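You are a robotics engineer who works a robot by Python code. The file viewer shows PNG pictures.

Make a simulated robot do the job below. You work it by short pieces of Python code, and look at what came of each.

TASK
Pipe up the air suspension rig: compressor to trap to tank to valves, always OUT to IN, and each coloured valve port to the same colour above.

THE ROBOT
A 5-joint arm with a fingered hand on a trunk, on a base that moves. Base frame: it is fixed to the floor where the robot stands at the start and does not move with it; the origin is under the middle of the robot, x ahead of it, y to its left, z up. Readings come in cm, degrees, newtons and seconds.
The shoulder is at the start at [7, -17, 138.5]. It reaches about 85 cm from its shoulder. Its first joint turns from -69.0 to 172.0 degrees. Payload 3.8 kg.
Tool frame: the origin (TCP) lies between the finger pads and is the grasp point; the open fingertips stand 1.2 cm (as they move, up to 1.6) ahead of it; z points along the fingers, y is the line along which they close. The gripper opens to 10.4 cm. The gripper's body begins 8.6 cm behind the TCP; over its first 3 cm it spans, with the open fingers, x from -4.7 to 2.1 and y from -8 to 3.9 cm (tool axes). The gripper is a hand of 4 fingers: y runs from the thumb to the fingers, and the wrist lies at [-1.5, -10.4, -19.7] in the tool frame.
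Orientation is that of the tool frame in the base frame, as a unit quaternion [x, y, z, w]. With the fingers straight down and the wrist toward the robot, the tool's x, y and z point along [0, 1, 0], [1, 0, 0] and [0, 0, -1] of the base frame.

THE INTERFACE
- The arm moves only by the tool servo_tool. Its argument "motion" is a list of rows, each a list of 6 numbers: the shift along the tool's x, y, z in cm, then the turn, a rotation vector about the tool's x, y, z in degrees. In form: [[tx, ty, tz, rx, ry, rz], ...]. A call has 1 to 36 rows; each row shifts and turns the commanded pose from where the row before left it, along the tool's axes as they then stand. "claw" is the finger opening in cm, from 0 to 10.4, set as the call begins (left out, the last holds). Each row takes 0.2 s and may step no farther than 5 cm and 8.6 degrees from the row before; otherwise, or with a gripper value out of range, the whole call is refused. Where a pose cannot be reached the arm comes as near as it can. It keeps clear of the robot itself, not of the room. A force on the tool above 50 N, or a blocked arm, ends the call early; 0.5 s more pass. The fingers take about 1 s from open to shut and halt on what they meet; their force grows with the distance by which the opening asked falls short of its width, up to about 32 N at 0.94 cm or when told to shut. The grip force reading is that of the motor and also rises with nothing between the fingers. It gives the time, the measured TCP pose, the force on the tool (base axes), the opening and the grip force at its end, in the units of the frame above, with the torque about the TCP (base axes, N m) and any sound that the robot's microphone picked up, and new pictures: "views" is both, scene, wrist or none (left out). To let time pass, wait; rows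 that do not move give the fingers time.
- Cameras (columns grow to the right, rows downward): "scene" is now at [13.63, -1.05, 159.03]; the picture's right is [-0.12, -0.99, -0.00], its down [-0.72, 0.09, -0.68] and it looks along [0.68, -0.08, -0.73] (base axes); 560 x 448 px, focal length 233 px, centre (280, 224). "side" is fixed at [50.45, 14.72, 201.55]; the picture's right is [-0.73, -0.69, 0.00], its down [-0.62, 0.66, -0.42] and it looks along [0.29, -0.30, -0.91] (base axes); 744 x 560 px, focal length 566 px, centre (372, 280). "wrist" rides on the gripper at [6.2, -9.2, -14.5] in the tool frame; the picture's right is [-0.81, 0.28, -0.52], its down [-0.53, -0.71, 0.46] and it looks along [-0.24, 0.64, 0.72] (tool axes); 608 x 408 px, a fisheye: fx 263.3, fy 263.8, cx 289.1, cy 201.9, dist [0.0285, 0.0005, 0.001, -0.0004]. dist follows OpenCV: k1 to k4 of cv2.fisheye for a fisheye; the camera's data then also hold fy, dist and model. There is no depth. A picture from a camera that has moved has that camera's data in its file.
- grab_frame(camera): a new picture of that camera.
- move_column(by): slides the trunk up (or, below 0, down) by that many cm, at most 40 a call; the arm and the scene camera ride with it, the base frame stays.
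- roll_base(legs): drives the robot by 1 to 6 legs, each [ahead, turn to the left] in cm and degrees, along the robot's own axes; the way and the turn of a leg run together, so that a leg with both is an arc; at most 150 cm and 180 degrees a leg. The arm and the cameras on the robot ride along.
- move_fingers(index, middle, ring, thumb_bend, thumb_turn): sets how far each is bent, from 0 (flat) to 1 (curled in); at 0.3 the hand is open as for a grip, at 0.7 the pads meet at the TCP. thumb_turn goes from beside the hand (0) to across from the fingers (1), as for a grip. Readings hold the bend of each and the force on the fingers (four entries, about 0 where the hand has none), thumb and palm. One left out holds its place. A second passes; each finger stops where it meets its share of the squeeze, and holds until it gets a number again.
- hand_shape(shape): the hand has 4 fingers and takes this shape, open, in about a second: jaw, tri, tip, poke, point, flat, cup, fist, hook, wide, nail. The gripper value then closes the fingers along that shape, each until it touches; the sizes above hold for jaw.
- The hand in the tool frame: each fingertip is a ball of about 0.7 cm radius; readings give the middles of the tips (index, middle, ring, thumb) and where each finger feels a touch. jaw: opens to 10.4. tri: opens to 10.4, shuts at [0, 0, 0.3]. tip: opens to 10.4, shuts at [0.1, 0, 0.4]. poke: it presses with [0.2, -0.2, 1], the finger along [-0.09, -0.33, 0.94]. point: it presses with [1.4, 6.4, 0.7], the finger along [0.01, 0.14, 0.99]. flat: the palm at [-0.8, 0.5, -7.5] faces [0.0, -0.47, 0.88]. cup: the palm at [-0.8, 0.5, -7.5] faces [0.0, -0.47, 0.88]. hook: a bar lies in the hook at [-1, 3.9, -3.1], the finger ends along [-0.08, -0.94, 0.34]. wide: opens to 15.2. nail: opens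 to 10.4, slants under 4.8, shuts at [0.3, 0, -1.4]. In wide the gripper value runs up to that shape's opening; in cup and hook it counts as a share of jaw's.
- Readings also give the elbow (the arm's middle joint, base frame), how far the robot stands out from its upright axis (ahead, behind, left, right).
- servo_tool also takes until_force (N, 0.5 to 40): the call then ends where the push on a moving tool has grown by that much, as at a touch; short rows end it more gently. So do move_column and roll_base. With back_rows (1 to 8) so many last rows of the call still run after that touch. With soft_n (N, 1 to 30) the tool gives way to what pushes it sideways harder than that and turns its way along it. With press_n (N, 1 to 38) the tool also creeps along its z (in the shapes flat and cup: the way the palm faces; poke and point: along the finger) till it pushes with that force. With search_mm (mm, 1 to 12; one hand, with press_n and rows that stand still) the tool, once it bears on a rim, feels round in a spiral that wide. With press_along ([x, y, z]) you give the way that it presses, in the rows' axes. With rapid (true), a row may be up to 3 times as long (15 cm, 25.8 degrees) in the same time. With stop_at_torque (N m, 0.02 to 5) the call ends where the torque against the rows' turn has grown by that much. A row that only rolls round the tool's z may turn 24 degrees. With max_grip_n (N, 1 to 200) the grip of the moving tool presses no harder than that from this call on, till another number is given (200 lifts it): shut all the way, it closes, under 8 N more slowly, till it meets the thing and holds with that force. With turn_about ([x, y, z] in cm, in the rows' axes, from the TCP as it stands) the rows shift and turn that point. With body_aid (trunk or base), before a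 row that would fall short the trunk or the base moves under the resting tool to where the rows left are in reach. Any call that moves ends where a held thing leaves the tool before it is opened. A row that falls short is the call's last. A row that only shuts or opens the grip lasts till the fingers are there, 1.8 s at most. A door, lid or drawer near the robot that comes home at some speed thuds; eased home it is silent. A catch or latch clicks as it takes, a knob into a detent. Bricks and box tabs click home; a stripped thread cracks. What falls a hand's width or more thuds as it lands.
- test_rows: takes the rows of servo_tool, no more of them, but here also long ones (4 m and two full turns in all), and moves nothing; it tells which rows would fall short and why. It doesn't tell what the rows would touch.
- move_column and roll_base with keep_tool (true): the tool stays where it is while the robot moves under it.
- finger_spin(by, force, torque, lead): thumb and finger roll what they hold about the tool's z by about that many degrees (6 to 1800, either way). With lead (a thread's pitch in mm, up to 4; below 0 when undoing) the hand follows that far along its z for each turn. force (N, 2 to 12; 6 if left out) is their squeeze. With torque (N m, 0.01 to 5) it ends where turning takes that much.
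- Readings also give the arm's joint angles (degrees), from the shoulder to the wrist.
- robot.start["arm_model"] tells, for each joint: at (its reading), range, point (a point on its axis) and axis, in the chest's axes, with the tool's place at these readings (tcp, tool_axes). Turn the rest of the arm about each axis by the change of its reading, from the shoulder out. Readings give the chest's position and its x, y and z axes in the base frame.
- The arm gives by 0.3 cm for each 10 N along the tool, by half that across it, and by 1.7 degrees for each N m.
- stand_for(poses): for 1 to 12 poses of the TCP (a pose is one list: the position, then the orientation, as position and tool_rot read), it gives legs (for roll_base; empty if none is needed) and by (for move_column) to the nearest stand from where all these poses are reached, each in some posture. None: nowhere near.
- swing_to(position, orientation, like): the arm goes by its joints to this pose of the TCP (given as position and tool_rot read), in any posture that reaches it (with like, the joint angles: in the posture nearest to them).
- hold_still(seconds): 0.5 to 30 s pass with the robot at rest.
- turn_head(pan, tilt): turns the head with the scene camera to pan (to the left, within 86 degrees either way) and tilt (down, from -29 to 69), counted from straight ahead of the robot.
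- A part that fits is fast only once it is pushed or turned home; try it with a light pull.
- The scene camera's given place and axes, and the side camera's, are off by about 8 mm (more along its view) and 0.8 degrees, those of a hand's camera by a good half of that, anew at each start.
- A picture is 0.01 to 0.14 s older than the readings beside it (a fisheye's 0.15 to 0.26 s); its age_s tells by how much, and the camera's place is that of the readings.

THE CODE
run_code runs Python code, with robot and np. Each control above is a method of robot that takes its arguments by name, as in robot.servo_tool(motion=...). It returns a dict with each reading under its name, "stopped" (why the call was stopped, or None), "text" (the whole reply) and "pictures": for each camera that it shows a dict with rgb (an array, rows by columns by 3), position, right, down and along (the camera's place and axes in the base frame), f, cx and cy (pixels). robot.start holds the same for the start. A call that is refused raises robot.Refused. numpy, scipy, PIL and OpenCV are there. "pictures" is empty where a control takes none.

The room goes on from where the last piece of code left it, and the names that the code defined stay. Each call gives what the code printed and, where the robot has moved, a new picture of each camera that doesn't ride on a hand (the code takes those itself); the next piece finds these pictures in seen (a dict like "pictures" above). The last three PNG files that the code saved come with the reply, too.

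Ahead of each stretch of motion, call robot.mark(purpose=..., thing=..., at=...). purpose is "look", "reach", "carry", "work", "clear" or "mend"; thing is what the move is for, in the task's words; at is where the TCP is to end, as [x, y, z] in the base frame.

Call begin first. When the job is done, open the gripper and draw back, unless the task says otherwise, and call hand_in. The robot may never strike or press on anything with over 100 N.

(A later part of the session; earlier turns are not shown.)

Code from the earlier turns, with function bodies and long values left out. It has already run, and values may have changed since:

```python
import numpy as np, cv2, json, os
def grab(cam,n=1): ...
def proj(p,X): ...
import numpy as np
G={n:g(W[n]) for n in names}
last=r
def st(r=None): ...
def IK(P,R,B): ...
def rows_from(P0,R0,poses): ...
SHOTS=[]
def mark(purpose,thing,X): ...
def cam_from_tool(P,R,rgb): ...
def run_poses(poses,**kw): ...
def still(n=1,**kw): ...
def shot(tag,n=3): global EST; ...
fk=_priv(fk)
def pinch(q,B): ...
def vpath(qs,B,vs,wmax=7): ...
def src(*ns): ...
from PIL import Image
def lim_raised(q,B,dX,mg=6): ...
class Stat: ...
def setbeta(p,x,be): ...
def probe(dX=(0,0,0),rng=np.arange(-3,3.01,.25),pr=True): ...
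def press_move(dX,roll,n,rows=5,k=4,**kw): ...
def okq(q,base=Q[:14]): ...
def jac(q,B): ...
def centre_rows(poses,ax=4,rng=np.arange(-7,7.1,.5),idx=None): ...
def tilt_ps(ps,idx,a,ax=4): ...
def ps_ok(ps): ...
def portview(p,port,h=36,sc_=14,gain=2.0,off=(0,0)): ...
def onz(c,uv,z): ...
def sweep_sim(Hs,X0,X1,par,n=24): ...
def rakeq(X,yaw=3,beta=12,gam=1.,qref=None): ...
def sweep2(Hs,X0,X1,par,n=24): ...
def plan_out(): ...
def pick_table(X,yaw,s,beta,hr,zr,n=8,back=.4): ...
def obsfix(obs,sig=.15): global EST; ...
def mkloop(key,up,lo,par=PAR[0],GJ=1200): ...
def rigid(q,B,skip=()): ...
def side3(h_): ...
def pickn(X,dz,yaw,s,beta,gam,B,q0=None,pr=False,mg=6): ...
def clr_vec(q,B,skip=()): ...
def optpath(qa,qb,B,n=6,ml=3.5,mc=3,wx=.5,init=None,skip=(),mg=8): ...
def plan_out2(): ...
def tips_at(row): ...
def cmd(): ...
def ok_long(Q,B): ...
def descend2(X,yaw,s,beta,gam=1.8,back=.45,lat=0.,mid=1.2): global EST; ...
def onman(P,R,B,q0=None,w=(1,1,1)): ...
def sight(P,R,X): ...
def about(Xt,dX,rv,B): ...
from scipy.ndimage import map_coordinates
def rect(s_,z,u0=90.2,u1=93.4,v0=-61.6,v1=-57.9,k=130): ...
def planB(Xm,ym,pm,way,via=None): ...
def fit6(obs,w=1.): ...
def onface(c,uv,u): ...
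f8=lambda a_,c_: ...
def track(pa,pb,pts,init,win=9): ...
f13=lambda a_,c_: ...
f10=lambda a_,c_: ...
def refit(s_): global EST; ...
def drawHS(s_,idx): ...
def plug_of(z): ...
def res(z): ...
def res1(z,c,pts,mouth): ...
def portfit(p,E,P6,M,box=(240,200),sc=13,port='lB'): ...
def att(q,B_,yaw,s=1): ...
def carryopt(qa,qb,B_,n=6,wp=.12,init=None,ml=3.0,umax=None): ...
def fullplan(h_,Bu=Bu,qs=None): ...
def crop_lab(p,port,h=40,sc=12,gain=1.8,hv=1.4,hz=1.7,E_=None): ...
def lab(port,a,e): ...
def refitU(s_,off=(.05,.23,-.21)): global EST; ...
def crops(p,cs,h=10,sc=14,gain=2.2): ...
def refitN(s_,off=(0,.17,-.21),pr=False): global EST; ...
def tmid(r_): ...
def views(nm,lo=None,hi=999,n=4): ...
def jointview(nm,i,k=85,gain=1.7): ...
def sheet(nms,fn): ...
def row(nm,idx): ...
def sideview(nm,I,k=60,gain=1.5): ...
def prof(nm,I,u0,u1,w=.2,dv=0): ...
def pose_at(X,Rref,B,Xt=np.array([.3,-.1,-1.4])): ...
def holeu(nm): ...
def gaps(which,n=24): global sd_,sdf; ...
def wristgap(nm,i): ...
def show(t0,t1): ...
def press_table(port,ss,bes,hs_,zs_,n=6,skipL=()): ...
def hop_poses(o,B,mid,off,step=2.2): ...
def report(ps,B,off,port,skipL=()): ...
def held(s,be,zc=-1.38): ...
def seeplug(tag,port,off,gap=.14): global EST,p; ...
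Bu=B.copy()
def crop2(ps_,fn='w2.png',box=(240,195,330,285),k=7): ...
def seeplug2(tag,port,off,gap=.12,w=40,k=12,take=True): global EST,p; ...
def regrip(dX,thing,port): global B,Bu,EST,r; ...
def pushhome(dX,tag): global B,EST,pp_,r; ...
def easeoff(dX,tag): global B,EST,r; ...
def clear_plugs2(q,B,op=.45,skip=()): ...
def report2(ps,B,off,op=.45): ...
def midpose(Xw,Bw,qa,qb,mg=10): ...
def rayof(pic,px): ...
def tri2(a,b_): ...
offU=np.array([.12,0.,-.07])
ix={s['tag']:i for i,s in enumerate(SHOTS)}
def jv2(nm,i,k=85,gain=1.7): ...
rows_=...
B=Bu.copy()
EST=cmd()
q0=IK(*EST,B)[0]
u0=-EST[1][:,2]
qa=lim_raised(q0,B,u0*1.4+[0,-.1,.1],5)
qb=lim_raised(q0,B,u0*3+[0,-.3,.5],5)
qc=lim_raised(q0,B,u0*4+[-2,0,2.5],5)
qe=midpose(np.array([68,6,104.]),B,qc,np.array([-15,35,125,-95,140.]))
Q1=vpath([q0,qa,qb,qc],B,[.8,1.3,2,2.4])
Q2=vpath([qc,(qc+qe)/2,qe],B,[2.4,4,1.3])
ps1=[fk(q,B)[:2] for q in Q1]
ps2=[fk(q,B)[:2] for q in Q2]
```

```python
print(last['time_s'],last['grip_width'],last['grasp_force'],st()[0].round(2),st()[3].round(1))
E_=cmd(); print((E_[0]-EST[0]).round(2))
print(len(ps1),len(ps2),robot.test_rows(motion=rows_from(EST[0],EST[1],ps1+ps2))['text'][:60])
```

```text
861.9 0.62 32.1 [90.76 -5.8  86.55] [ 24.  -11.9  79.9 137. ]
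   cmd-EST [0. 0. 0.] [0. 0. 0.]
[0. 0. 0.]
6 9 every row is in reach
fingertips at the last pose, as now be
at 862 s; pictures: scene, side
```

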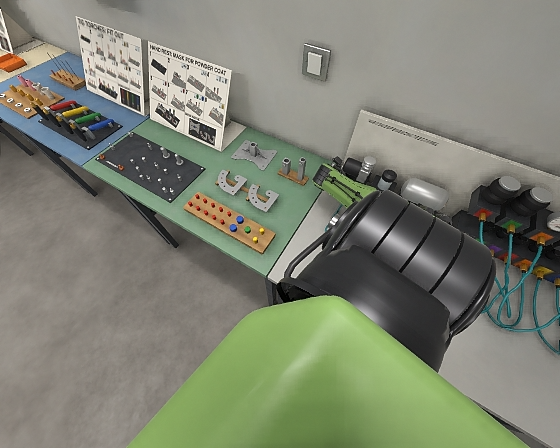

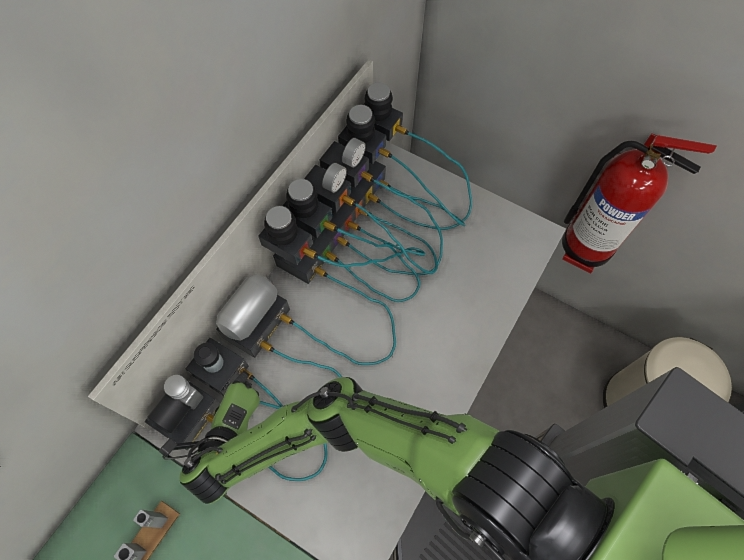

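```python
mark('clear','trap IN plug',ps2[-1][0])
still(1,claw=2.0)
r=run_poses(ps1+ps2[:2]); assert not r['stopped']
shot('out1',8)
EST=ps2[1]
r=run_poses(ps2[2:],claw=7)
shot('out2',8)
Image.fromarray(np.clip(SHOTS[-2]['rgb']*1.3,0,255).astype(np.uint8)).resize((1216,816),Image.BICUBIC).save('w1.png')
Image.fromarray(np.clip(SHOTS[-1]['rgb']*1.3,0,255).astype(np.uint8)).resize((1216,816),Image.BICUBIC).save('w2.png')
gaps(['cOUT','tIN','tOUT','kIN','kOUT','vIN','uR','uG','uO','uP','uB','uY'])
```

```text
t=863.2 stop=None P=[90.73 -5.96 86.56] q=[  -0.2   43.6   56.6 -105.6  153.1] B=[ 24.03 -11.95  79.9  136.95] F=[ 0.4 -0.5  0.1] w=2.1 gf=0.0 {'mean force': [-0.24, 0.54, 0.0], "joints allow a turn about the tool's z of": [0.0, 0.0]}
t=865.9 stop=None P=[85.71  0.29 94.24] q=[ -26.    52.4  104.2 -109.   163.8] B=[ 24.02 -11.95  79.9  136.95] F=[-0.4 -0.   0. ] w=2.1 gf=0.1 {"joints allow a turn about the tool's z of": [0.0, 0.0]}
   err [ 0.04  0.03 -0.05] [-0.01  0.14 -0.32]
t=867.8 stop=None P=[ 74.19  10.91 101.57] q=[ -32.    58.6  135.1 -105.1  157.5] B=[ 24.   -11.94  79.9  136.95] F=[ 0.6 -0.7 -0.6] w=7.06 gf=0.0 {"joints allow a turn about the tool's z of": [0.0, 0.0]}
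   err [0.11 0.04 0.05] [ 0.05  0.13 -0.12]
cOUT rear 2.33 boot 3.08 label mid nan gap 0.1 | by boot 0.12
tIN rear 2.41 boot 3.14 label mid nan gap 0.16 | by boot 0.16
tOUT rear 2.39 boot 3.06 label mid nan gap 0.14 | by boot 0.08
kIN rear 2.4 boot 3.11 label mid nan gap 0.15 | by boot 0.13
kOUT rear 2.4 boot 3.16 label mid nan gap 0.13 | by boot 0.16
vIN rear 2.43 boot 3.12 label mid nan gap 0.13 | by boot 0.09
uR rear 2.43 boot 3.17 label mid -0.06 gap 0.13 | by boot 0.14
uG rear 2.45 boot 3.07 label mid -0.04 gap 0.12 | by boot 0.01
uO rear 2.39 boot 2.95 label mid -0.03 gap 0.06 | by boot -0.11
uP rear 2.47 boot 3.19 label mid 0.01 gap 0.12 | by boot 0.11
uB rear 2.49 boot 3.19 label mid 0.01 gap 0.11 | by boot 0.08
uY rear 2.45 boot 3.12 label mid 0.01 gap 0.07 | by boot 0.01
at 868 s; pictures: scene, side, w1.png, w2.png
```

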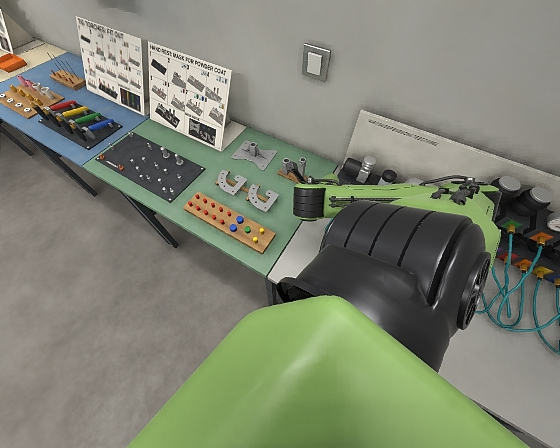

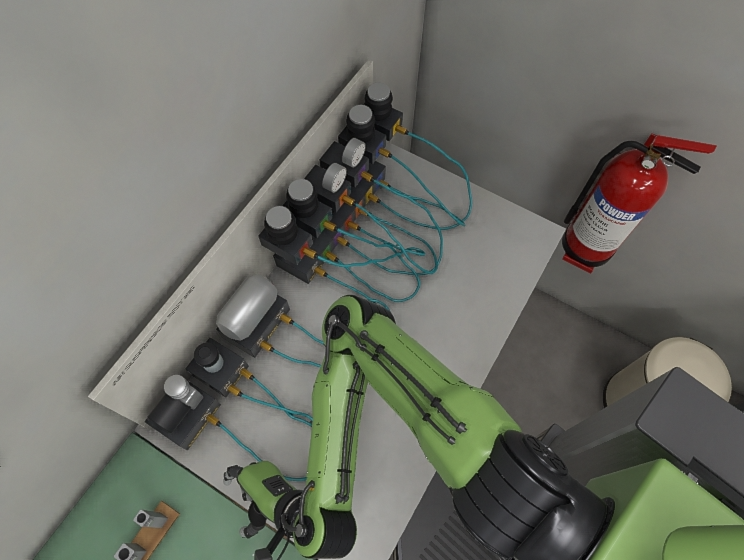

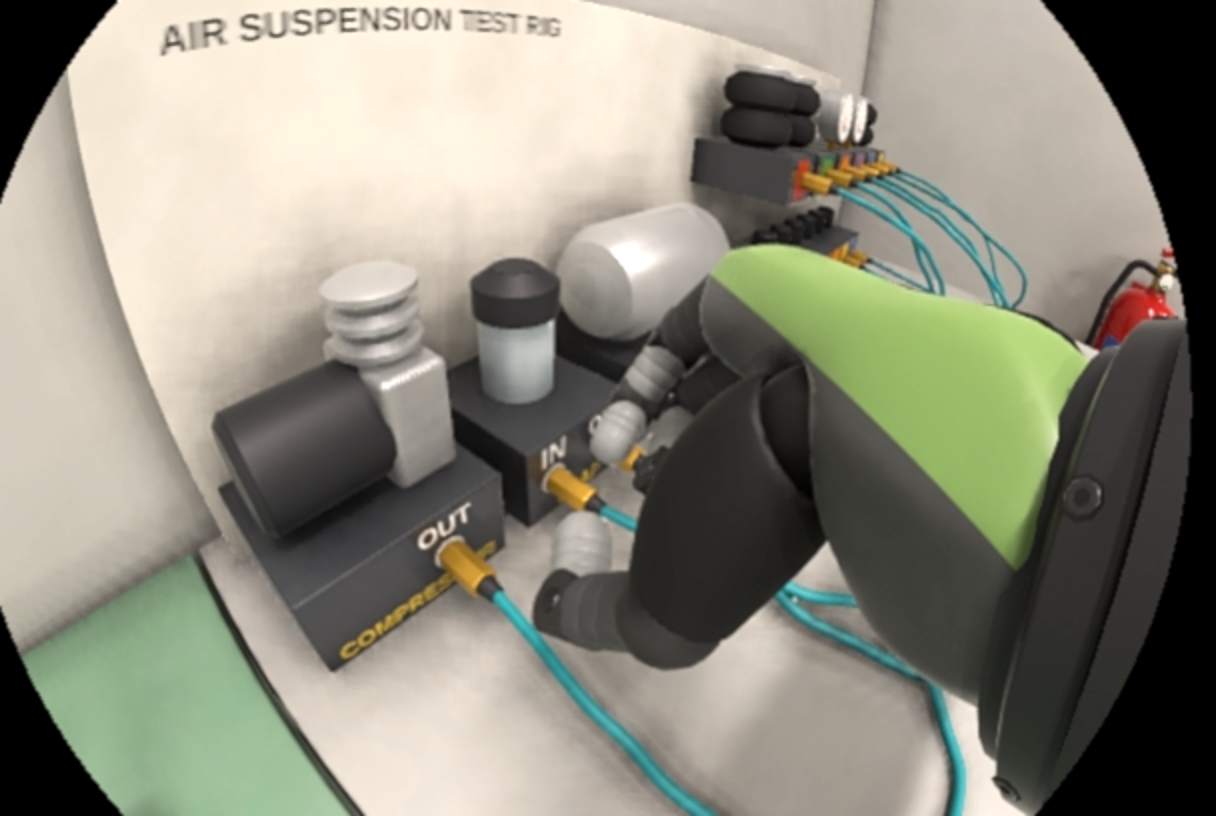

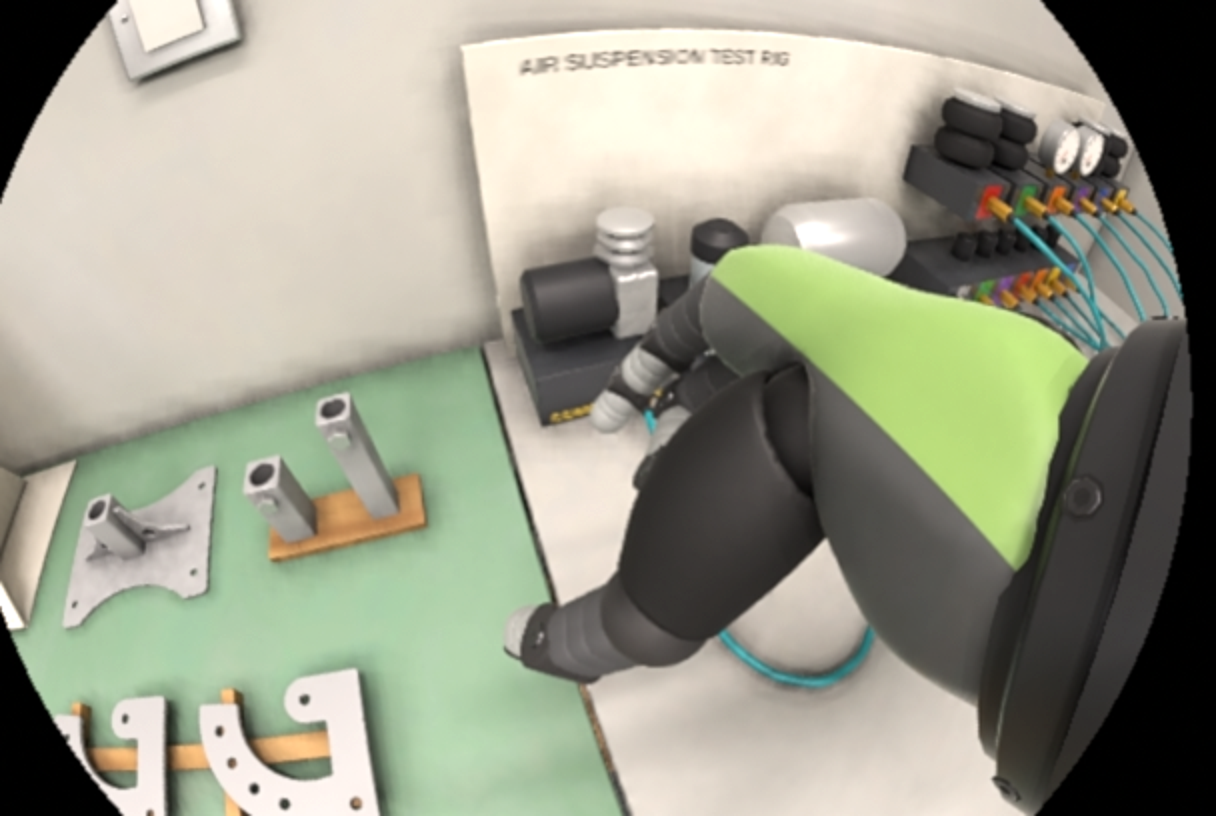

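```python
sd=grab('side',24); im=np.mean(sd['raw'],0)
Image.fromarray(np.clip(im*1.35,0,255).astype(np.uint8)).crop((250,100,490,330)).resize((1200,1150),Image.LANCZOS).save('s1.png')
s0=robot.start['pictures'].get('side')
if s0 is not None:
    Image.fromarray(np.hstack([s0['rgb'],np.clip(im,0,255).astype(np.uint8)])).save('s2.png')
else: print(list(robot.start['pictures']))
gaps(['lG','lP','lR','lO','lY','lB'])
```

```text
lG rear 2.41 boot 3.06 label mid -0.08 gap 0.08 | by boot -0.0
lP rear 2.46 boot 3.1 label mid -0.09 gap 0.13 | by boot 0.04
lR rear 2.42 boot 3.15 label mid -0.05 gap 0.07 | by boot 0.07
lO rear 2.39 boot 2.89 label mid -0.04 gap 0.01 | by boot -0.22
lY rear 2.43 boot 3.08 label mid 0.02 gap 0.03 | by boot -0.05
lB rear 2.42 boot 3.18 label mid -0.01 gap -0.01 | by boot 0.02
at 868 s; pictures: s1.png, s2.png
```

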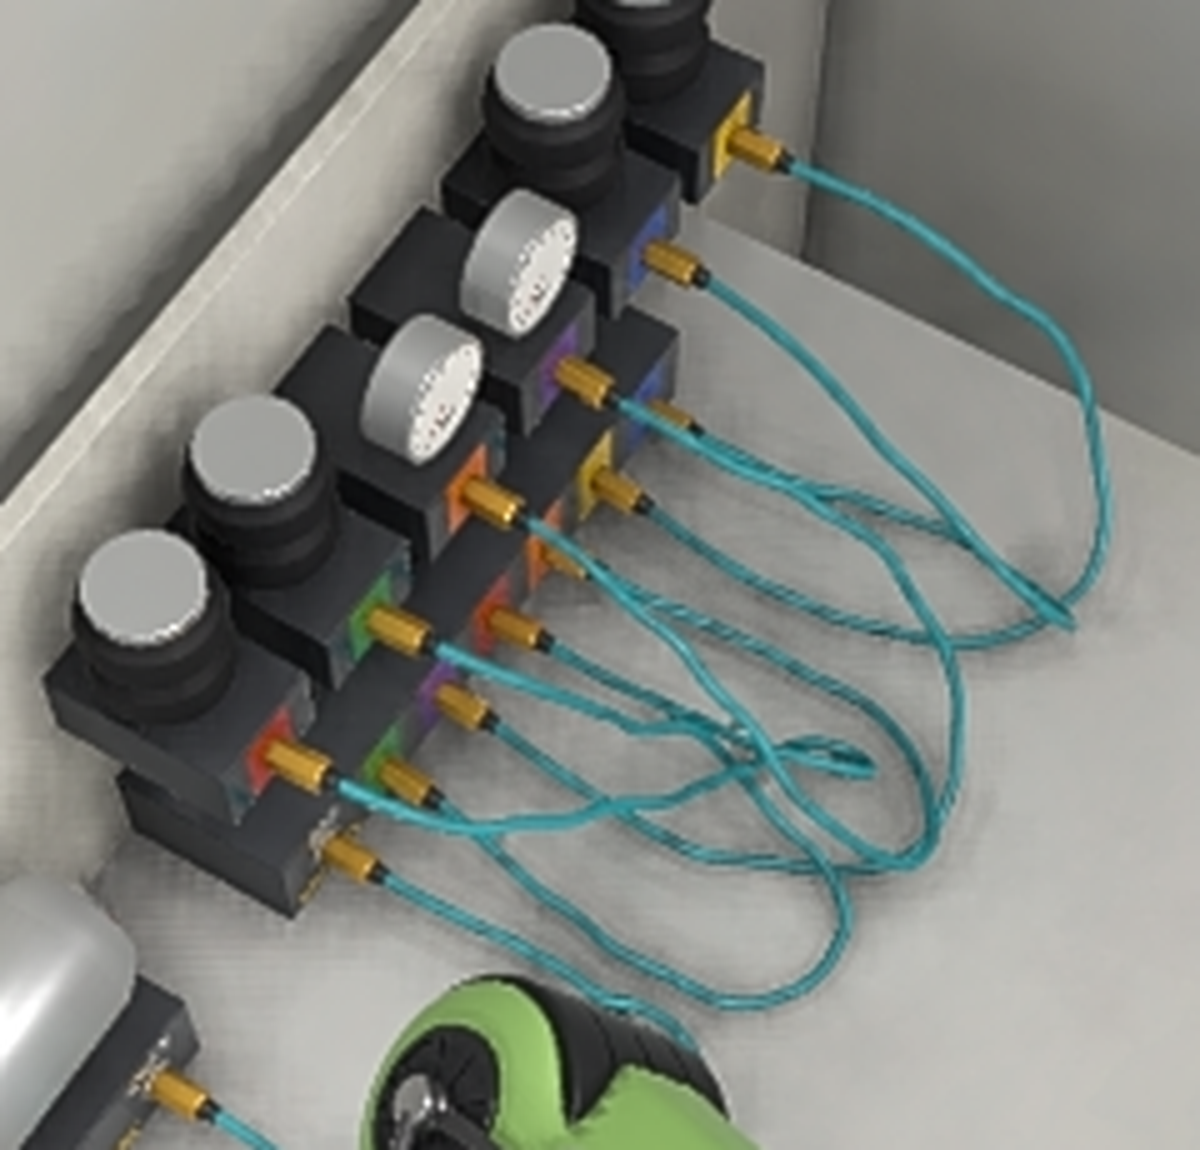

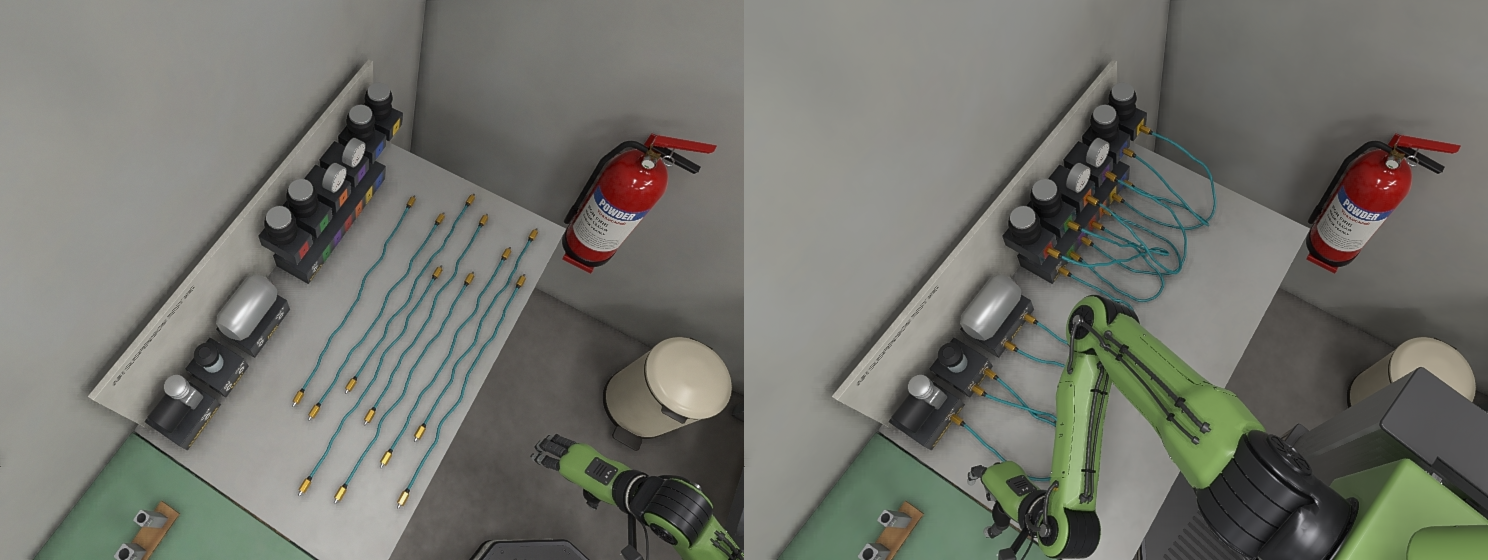

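Request:
hand_in()

```text
Handed in.
```

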